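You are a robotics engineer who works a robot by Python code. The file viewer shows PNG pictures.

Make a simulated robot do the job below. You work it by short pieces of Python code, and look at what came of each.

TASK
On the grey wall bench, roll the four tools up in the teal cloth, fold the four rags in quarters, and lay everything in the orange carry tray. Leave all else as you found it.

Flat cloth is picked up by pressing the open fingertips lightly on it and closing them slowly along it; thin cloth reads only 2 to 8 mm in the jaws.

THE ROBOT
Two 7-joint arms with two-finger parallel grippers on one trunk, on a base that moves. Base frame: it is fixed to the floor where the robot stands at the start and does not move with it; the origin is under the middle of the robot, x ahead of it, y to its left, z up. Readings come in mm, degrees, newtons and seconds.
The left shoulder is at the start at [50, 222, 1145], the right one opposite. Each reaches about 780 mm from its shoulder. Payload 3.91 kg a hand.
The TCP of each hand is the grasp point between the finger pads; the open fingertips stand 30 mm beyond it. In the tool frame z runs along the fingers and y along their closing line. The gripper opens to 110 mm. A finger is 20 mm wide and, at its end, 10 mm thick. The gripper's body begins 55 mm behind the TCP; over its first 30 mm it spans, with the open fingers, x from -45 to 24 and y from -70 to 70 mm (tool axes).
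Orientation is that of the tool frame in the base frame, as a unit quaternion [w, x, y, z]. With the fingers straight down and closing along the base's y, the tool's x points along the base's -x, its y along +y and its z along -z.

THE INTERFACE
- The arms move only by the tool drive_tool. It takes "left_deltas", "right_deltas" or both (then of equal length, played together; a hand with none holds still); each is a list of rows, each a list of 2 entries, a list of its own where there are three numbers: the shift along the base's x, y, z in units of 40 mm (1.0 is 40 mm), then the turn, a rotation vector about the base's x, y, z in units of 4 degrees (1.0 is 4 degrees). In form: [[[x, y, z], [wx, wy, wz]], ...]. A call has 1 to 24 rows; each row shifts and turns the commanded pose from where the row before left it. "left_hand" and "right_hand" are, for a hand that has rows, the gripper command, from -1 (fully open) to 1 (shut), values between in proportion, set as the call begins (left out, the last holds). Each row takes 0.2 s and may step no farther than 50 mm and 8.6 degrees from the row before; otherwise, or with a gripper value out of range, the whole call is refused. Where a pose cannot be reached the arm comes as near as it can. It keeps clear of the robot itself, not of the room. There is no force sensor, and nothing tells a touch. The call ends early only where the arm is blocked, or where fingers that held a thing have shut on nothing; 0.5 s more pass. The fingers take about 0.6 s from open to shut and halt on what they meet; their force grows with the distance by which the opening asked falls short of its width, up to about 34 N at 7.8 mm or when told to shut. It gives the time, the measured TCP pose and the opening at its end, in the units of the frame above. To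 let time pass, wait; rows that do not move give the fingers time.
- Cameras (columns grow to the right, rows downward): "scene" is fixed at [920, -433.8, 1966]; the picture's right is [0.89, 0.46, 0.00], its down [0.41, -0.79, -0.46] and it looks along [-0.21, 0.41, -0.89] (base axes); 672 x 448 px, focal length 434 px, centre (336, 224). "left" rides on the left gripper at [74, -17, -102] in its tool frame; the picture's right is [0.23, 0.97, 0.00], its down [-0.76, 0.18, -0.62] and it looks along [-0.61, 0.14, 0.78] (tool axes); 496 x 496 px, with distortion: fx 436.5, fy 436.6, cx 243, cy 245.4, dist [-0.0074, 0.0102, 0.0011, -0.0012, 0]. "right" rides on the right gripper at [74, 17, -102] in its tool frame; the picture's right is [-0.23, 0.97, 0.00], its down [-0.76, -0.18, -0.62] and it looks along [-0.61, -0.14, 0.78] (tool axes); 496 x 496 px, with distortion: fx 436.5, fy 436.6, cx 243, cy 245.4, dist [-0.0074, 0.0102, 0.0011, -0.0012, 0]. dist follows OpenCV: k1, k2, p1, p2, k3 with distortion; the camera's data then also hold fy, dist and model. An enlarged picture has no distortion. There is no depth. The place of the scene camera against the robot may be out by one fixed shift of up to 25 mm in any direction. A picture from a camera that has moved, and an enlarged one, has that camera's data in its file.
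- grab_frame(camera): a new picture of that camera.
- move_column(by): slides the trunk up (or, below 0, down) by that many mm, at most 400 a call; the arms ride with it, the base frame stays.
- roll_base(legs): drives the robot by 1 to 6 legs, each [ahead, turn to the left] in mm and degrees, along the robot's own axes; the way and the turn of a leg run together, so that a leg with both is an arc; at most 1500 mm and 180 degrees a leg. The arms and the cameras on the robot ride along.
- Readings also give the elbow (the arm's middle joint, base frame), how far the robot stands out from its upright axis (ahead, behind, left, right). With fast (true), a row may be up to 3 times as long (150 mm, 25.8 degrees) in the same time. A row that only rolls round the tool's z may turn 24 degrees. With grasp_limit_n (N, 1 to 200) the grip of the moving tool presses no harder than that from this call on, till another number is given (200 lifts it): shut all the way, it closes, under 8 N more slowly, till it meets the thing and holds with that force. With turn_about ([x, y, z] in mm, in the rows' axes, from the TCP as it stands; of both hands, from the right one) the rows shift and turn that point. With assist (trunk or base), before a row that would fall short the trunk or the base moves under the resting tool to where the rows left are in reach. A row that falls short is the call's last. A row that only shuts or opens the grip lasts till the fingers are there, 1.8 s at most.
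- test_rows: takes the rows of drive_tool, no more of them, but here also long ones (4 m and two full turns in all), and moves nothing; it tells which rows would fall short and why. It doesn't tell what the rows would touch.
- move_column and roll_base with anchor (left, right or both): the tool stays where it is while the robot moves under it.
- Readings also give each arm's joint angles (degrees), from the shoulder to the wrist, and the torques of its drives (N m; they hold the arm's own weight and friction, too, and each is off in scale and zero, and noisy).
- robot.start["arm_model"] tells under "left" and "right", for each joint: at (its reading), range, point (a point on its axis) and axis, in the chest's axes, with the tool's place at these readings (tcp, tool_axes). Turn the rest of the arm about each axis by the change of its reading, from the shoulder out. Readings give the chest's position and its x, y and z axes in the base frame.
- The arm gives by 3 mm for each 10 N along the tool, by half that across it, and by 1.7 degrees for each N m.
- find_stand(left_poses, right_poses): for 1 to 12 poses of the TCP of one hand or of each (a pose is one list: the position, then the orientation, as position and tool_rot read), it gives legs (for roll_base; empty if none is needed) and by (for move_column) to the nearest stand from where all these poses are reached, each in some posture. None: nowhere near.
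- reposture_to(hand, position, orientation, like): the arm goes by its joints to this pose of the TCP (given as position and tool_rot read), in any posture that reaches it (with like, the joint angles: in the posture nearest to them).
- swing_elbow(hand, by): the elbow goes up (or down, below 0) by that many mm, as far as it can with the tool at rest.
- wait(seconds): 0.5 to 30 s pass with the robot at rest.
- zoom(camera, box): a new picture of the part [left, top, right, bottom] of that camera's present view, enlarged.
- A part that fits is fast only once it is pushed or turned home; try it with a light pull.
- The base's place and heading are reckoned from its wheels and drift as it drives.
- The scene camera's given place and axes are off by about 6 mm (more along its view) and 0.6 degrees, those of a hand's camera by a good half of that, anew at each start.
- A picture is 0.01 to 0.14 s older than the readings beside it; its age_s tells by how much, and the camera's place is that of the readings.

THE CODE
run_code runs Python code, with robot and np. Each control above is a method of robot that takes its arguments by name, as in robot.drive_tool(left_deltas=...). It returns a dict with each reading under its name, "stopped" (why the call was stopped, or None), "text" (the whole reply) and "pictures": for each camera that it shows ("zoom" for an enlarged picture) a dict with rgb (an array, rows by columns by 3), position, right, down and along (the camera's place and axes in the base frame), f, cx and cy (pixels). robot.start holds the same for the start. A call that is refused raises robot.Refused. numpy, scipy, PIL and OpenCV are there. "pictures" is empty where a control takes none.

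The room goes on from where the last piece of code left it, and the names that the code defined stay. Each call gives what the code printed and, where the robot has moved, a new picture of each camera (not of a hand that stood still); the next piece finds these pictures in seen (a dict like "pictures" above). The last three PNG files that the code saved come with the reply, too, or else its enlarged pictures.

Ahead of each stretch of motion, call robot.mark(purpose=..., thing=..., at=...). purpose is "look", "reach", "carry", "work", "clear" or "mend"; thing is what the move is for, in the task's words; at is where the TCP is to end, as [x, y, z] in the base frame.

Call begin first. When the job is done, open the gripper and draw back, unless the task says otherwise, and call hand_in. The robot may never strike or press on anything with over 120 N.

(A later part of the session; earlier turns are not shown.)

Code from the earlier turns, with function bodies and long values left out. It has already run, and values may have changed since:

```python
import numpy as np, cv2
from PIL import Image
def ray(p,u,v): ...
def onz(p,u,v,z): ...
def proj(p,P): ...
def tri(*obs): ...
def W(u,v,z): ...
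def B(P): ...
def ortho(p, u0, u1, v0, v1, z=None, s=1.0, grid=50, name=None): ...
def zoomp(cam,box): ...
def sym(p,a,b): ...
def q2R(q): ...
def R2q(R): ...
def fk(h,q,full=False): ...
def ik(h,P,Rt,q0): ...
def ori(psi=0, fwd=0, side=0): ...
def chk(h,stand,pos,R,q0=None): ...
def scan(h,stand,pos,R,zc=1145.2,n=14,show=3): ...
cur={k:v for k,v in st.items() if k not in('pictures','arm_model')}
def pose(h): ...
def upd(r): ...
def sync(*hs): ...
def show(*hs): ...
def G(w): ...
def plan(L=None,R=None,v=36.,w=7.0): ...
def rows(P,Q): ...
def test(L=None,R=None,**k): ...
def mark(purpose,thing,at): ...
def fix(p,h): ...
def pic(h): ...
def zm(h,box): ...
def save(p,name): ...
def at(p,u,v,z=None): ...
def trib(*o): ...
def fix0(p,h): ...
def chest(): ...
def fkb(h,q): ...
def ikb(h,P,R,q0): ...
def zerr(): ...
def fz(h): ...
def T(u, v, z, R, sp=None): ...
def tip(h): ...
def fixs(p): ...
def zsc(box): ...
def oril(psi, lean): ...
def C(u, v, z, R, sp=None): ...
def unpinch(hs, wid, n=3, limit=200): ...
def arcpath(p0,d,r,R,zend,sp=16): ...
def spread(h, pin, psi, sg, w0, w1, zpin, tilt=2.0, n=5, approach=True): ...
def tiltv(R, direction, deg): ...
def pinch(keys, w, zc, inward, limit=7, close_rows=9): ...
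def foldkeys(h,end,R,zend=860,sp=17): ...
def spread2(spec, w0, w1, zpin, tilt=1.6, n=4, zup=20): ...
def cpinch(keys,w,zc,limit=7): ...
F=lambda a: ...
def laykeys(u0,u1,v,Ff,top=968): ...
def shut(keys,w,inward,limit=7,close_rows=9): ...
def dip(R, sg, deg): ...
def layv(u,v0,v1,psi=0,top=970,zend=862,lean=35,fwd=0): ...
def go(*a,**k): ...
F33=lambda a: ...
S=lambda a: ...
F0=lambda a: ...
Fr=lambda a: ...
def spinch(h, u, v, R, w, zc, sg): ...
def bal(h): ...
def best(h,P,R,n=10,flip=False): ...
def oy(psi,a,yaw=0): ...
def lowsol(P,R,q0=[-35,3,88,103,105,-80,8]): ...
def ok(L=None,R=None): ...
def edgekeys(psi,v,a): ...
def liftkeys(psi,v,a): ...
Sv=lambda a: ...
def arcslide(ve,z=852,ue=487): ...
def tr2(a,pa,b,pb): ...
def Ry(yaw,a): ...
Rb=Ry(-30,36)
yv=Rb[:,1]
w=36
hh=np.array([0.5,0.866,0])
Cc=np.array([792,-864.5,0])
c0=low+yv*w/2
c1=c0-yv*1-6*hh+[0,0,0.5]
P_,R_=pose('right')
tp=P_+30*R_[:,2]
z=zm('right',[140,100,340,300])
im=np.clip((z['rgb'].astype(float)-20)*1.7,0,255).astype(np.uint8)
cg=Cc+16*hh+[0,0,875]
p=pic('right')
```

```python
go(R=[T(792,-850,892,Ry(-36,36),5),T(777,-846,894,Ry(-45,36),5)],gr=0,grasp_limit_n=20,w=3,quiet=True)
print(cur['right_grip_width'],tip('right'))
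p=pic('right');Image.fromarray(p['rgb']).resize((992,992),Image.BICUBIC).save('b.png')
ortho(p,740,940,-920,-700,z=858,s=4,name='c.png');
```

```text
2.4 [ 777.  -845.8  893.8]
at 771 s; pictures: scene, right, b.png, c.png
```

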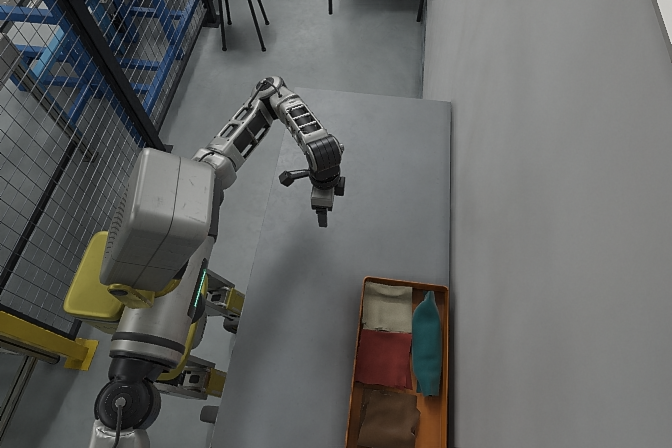

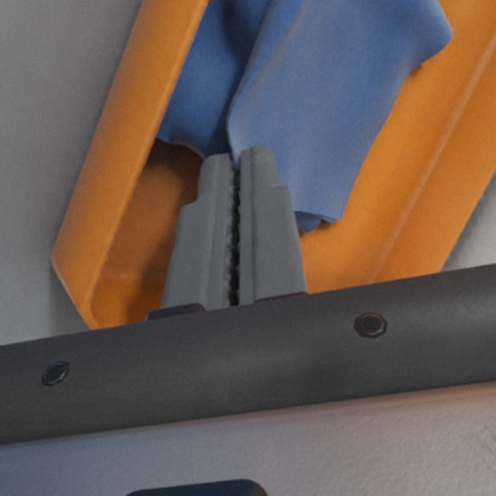

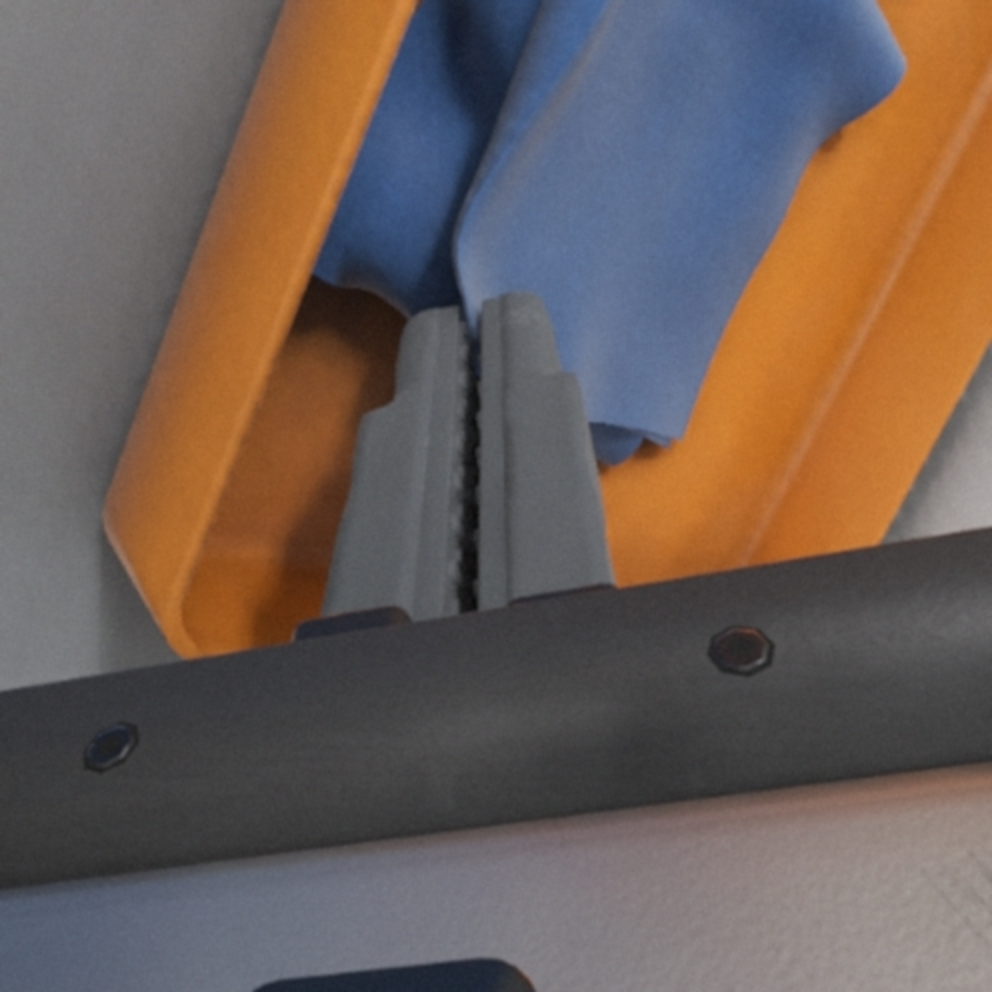

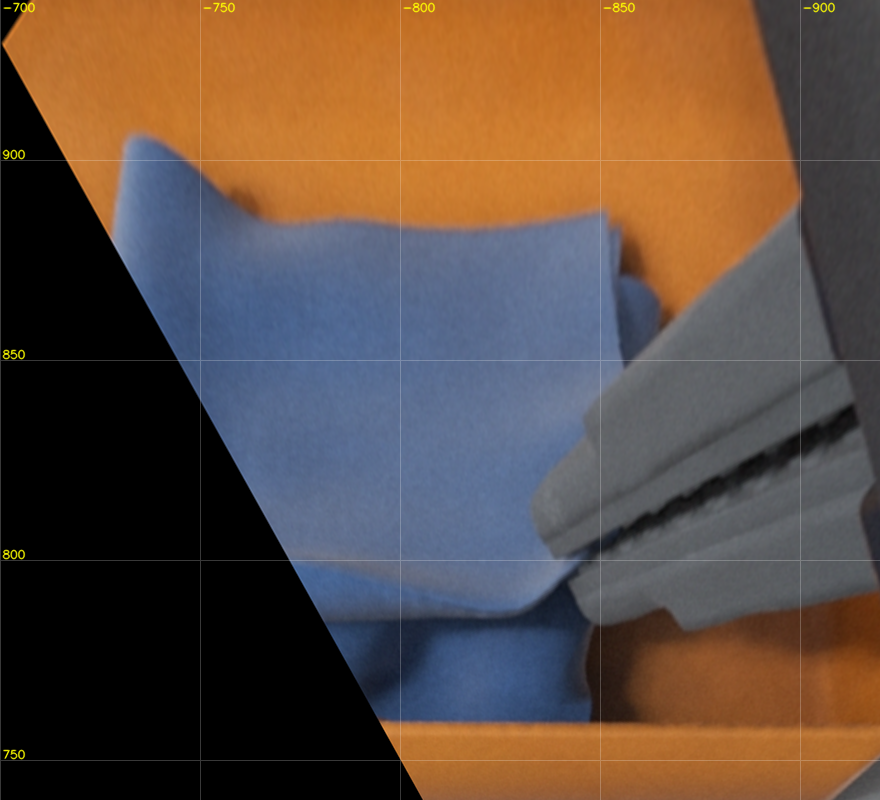

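```python
kk=[T(777,-846,912,Ry(-47,36),6),T(769,-847,918,Ry(-50,36),5)]
t_=ok(R=kk+[T(760,-845,897,Ry(-50,36),5)]);print(t_)
if t_=='OK':
    go(R=kk,gr=0,grasp_limit_n=20,w=3,quiet=True)
print(cur['right_grip_width'],tip('right'))
p=pic('right');Image.fromarray(p['rgb']).resize((992,992),Image.BICUBIC).save('b.png')
ortho(p,740,940,-920,-700,z=858,s=4,name='c.png');
```

```text
OK
2.4 [ 769.1 -847.2  917.5]
at 772 s; pictures: scene, right, b.png, c.png
```

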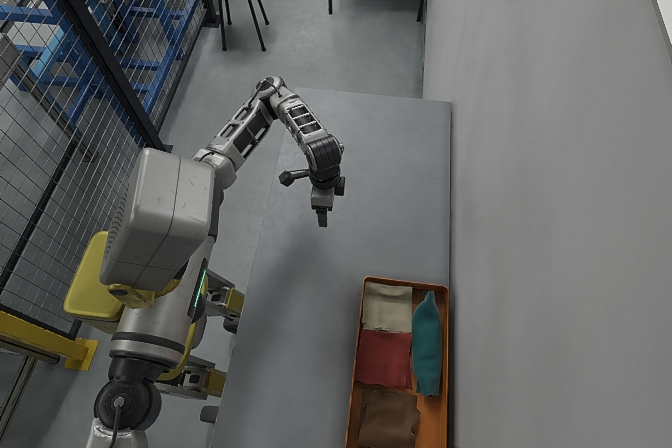

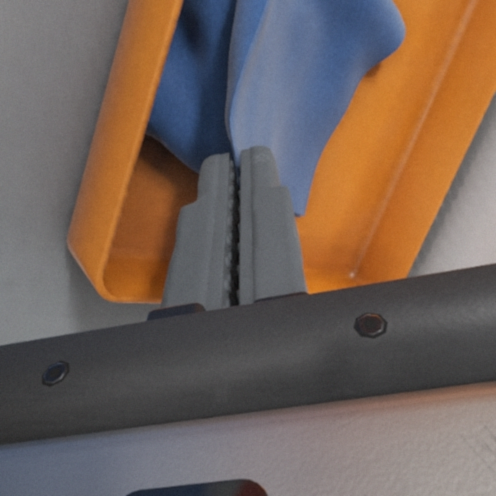

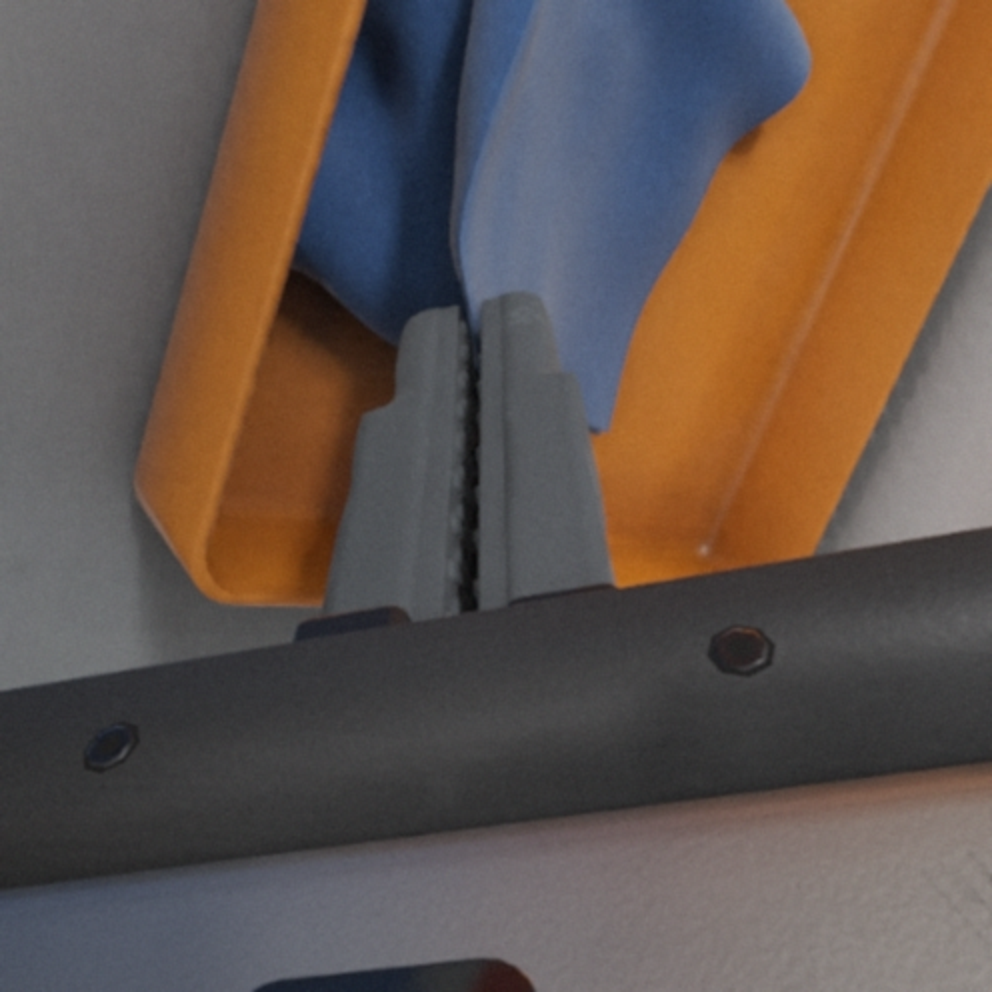

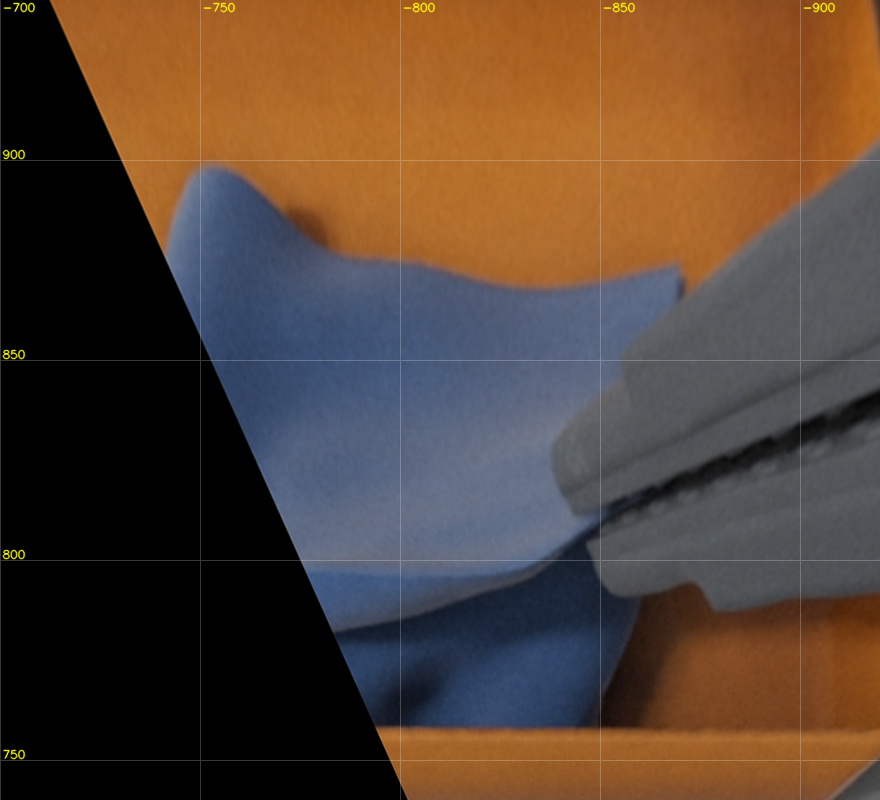

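```python
Rr=Ry(-48,18)
k1=[T(765,-843,905,Ry(-49,27),5),T(764,-841,897,Rr,5)]
k2=[T(*(np.array([764,-841,897])+4*Rr[:,1]),Rr,4)]
k3=[T(766,-843,925,Ry(-44,14),10),T(785,-835,985,Ry(-10,0),24)]
t_=ok(R=k1+k2+k3);print(t_)
if t_=='OK':
    go(R=k1,gr=0,grasp_limit_n=20,w=4,quiet=True)
    mark('clear','blue rag',(785,-835,1015))
    go(R=k2,gr=16,grasp_limit_n=200,quiet=True);print(cur['right_grip_width'],tip('right'))
    go(R=k3[:1],gr=16,quiet=True)
    go(R=k3[1:],gr=100,quiet=True)
p=pic('right');Image.fromarray(p['rgb']).resize((992,992),Image.BICUBIC).save('b.png')
ortho(p,720,980,-930,-670,z=860,s=3.5,name='c.png');
```

```text
OK
16.3 [ 767.  -839.2  897.6]
at 777 s; pictures: scene, right, b.png, c.png
```

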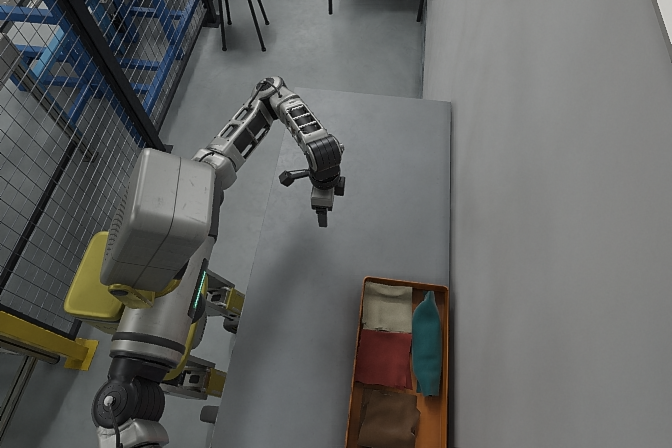

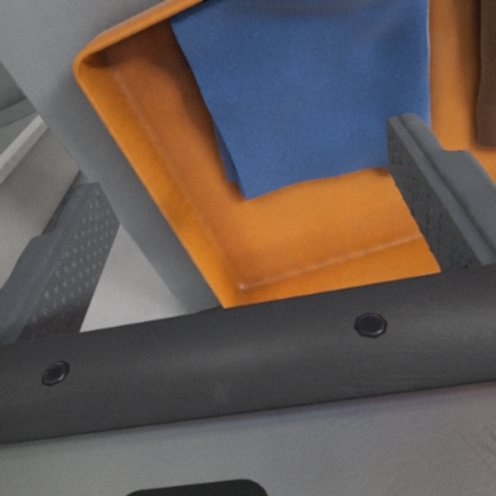

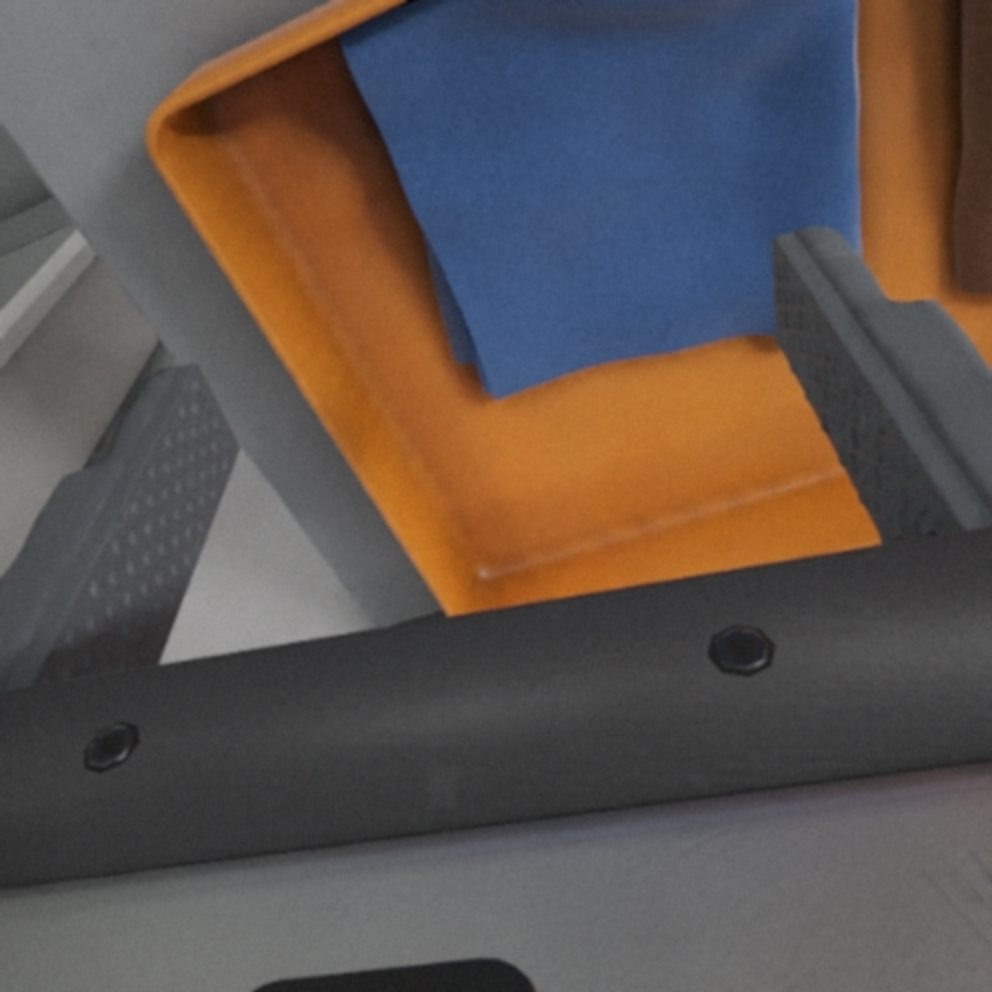

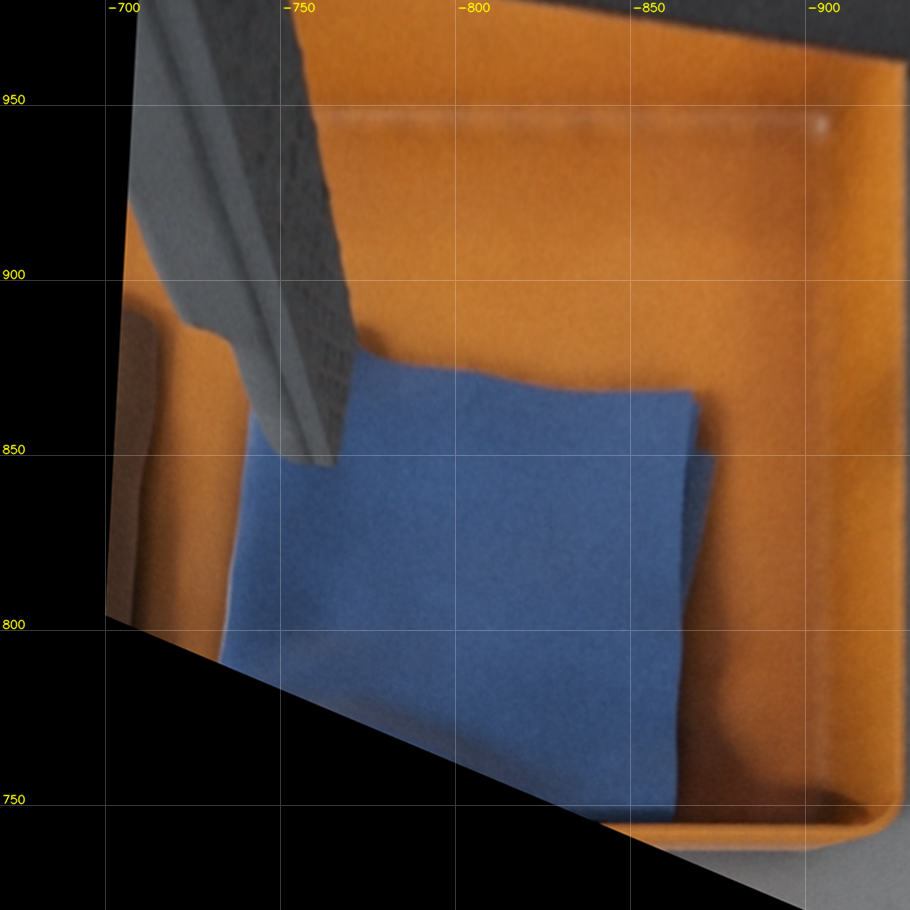

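```python
mark('clear','blue rag',(700,-815,1060))
go(R=[T(700,-815,1030,ori(0),30)],gr=100)
p2=pic('right')
z=zm('right',[130,90,430,330]);Image.fromarray(z['rgb']).resize((992,992),Image.BICUBIC).save('b.png')
ps=zsc([320,265,475,448]);
Image.fromarray(np.clip(ps['rgb']*1.5,0,255).astype(np.uint8)).resize((1344,896),Image.BICUBIC).save('a.png')
Image.fromarray(robot.start['pictures']['scene']['rgb']).resize((1008,672),Image.BICUBIC).save('c.png')
print(cur['left_grip_width'],cur['right_grip_width'])
```

```text
right uvz [ 699.6 -815.6 1058.4] cmd-err [-0.4 -0.6 -1.6] ang 0.4 grip 99.6 q [106, 71, -89, 109, -80, 103, -141] el [ 469. -975. 1179.]
t 778.3 robot [ 308.3 -476.9] -0.1 chest z 1147.2 stopped None
85.9 99.6
at 778 s; pictures: scene, right, b.png, a.png, c.png
```

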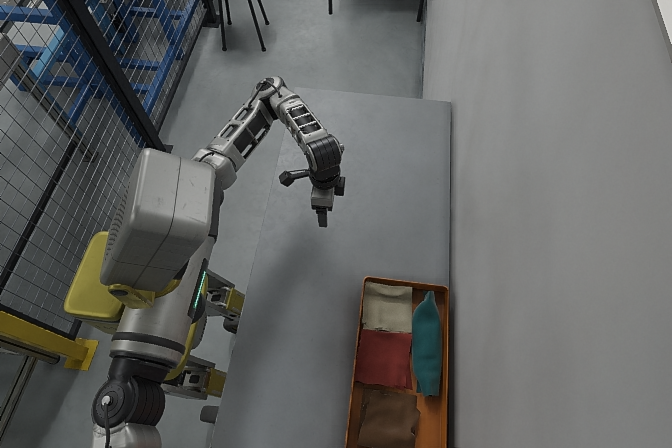

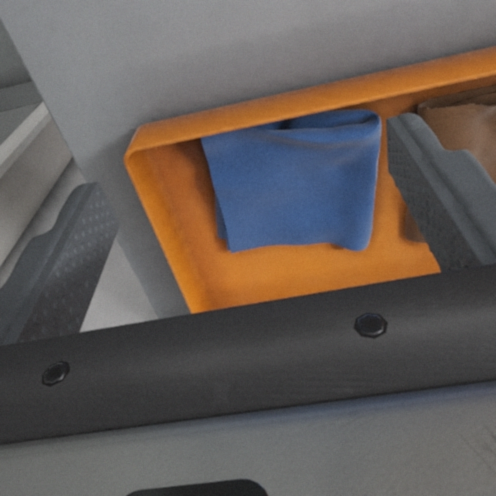

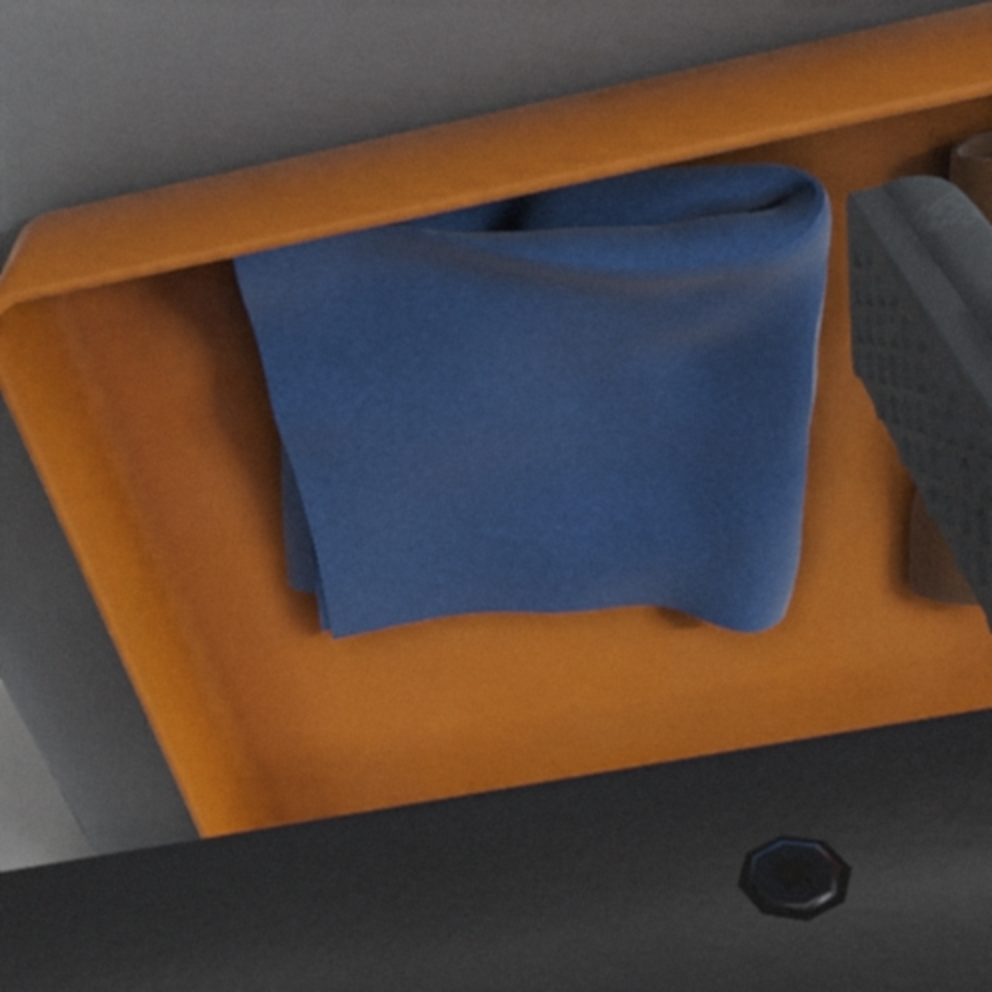

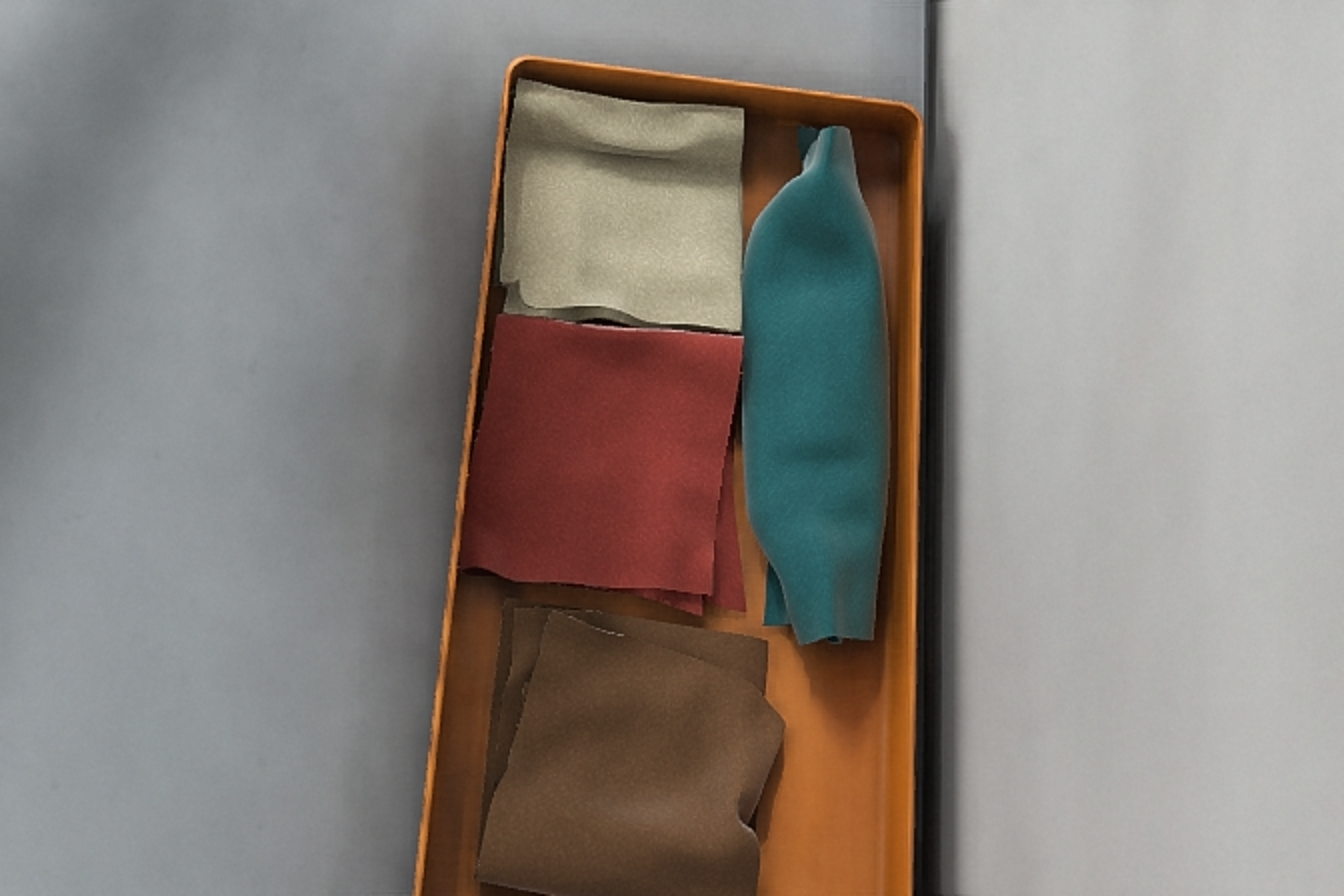

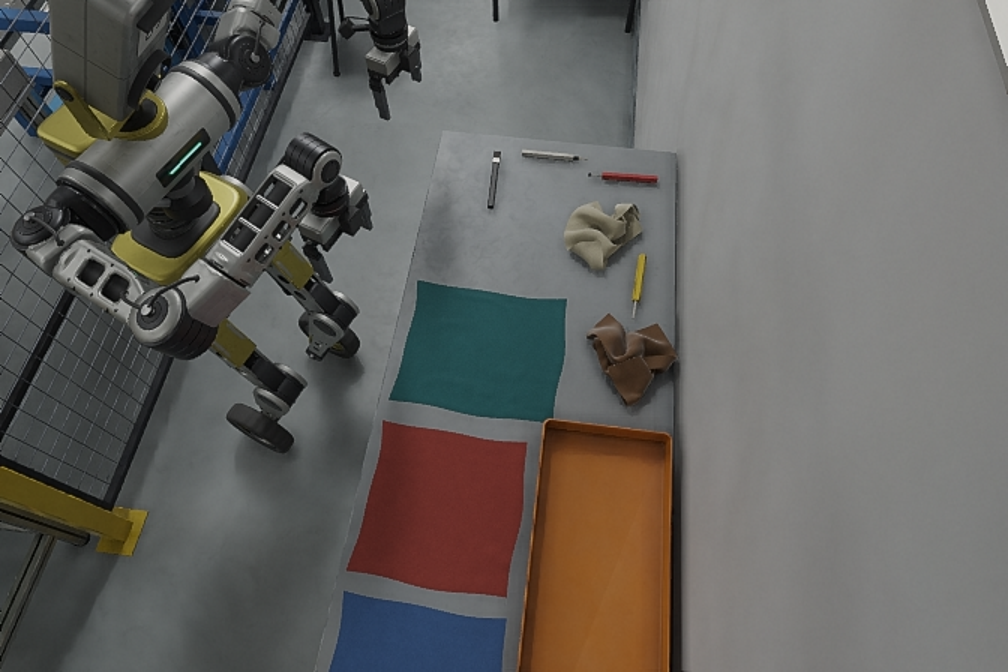

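Request:
hand_in()

```text
Handed in.
```

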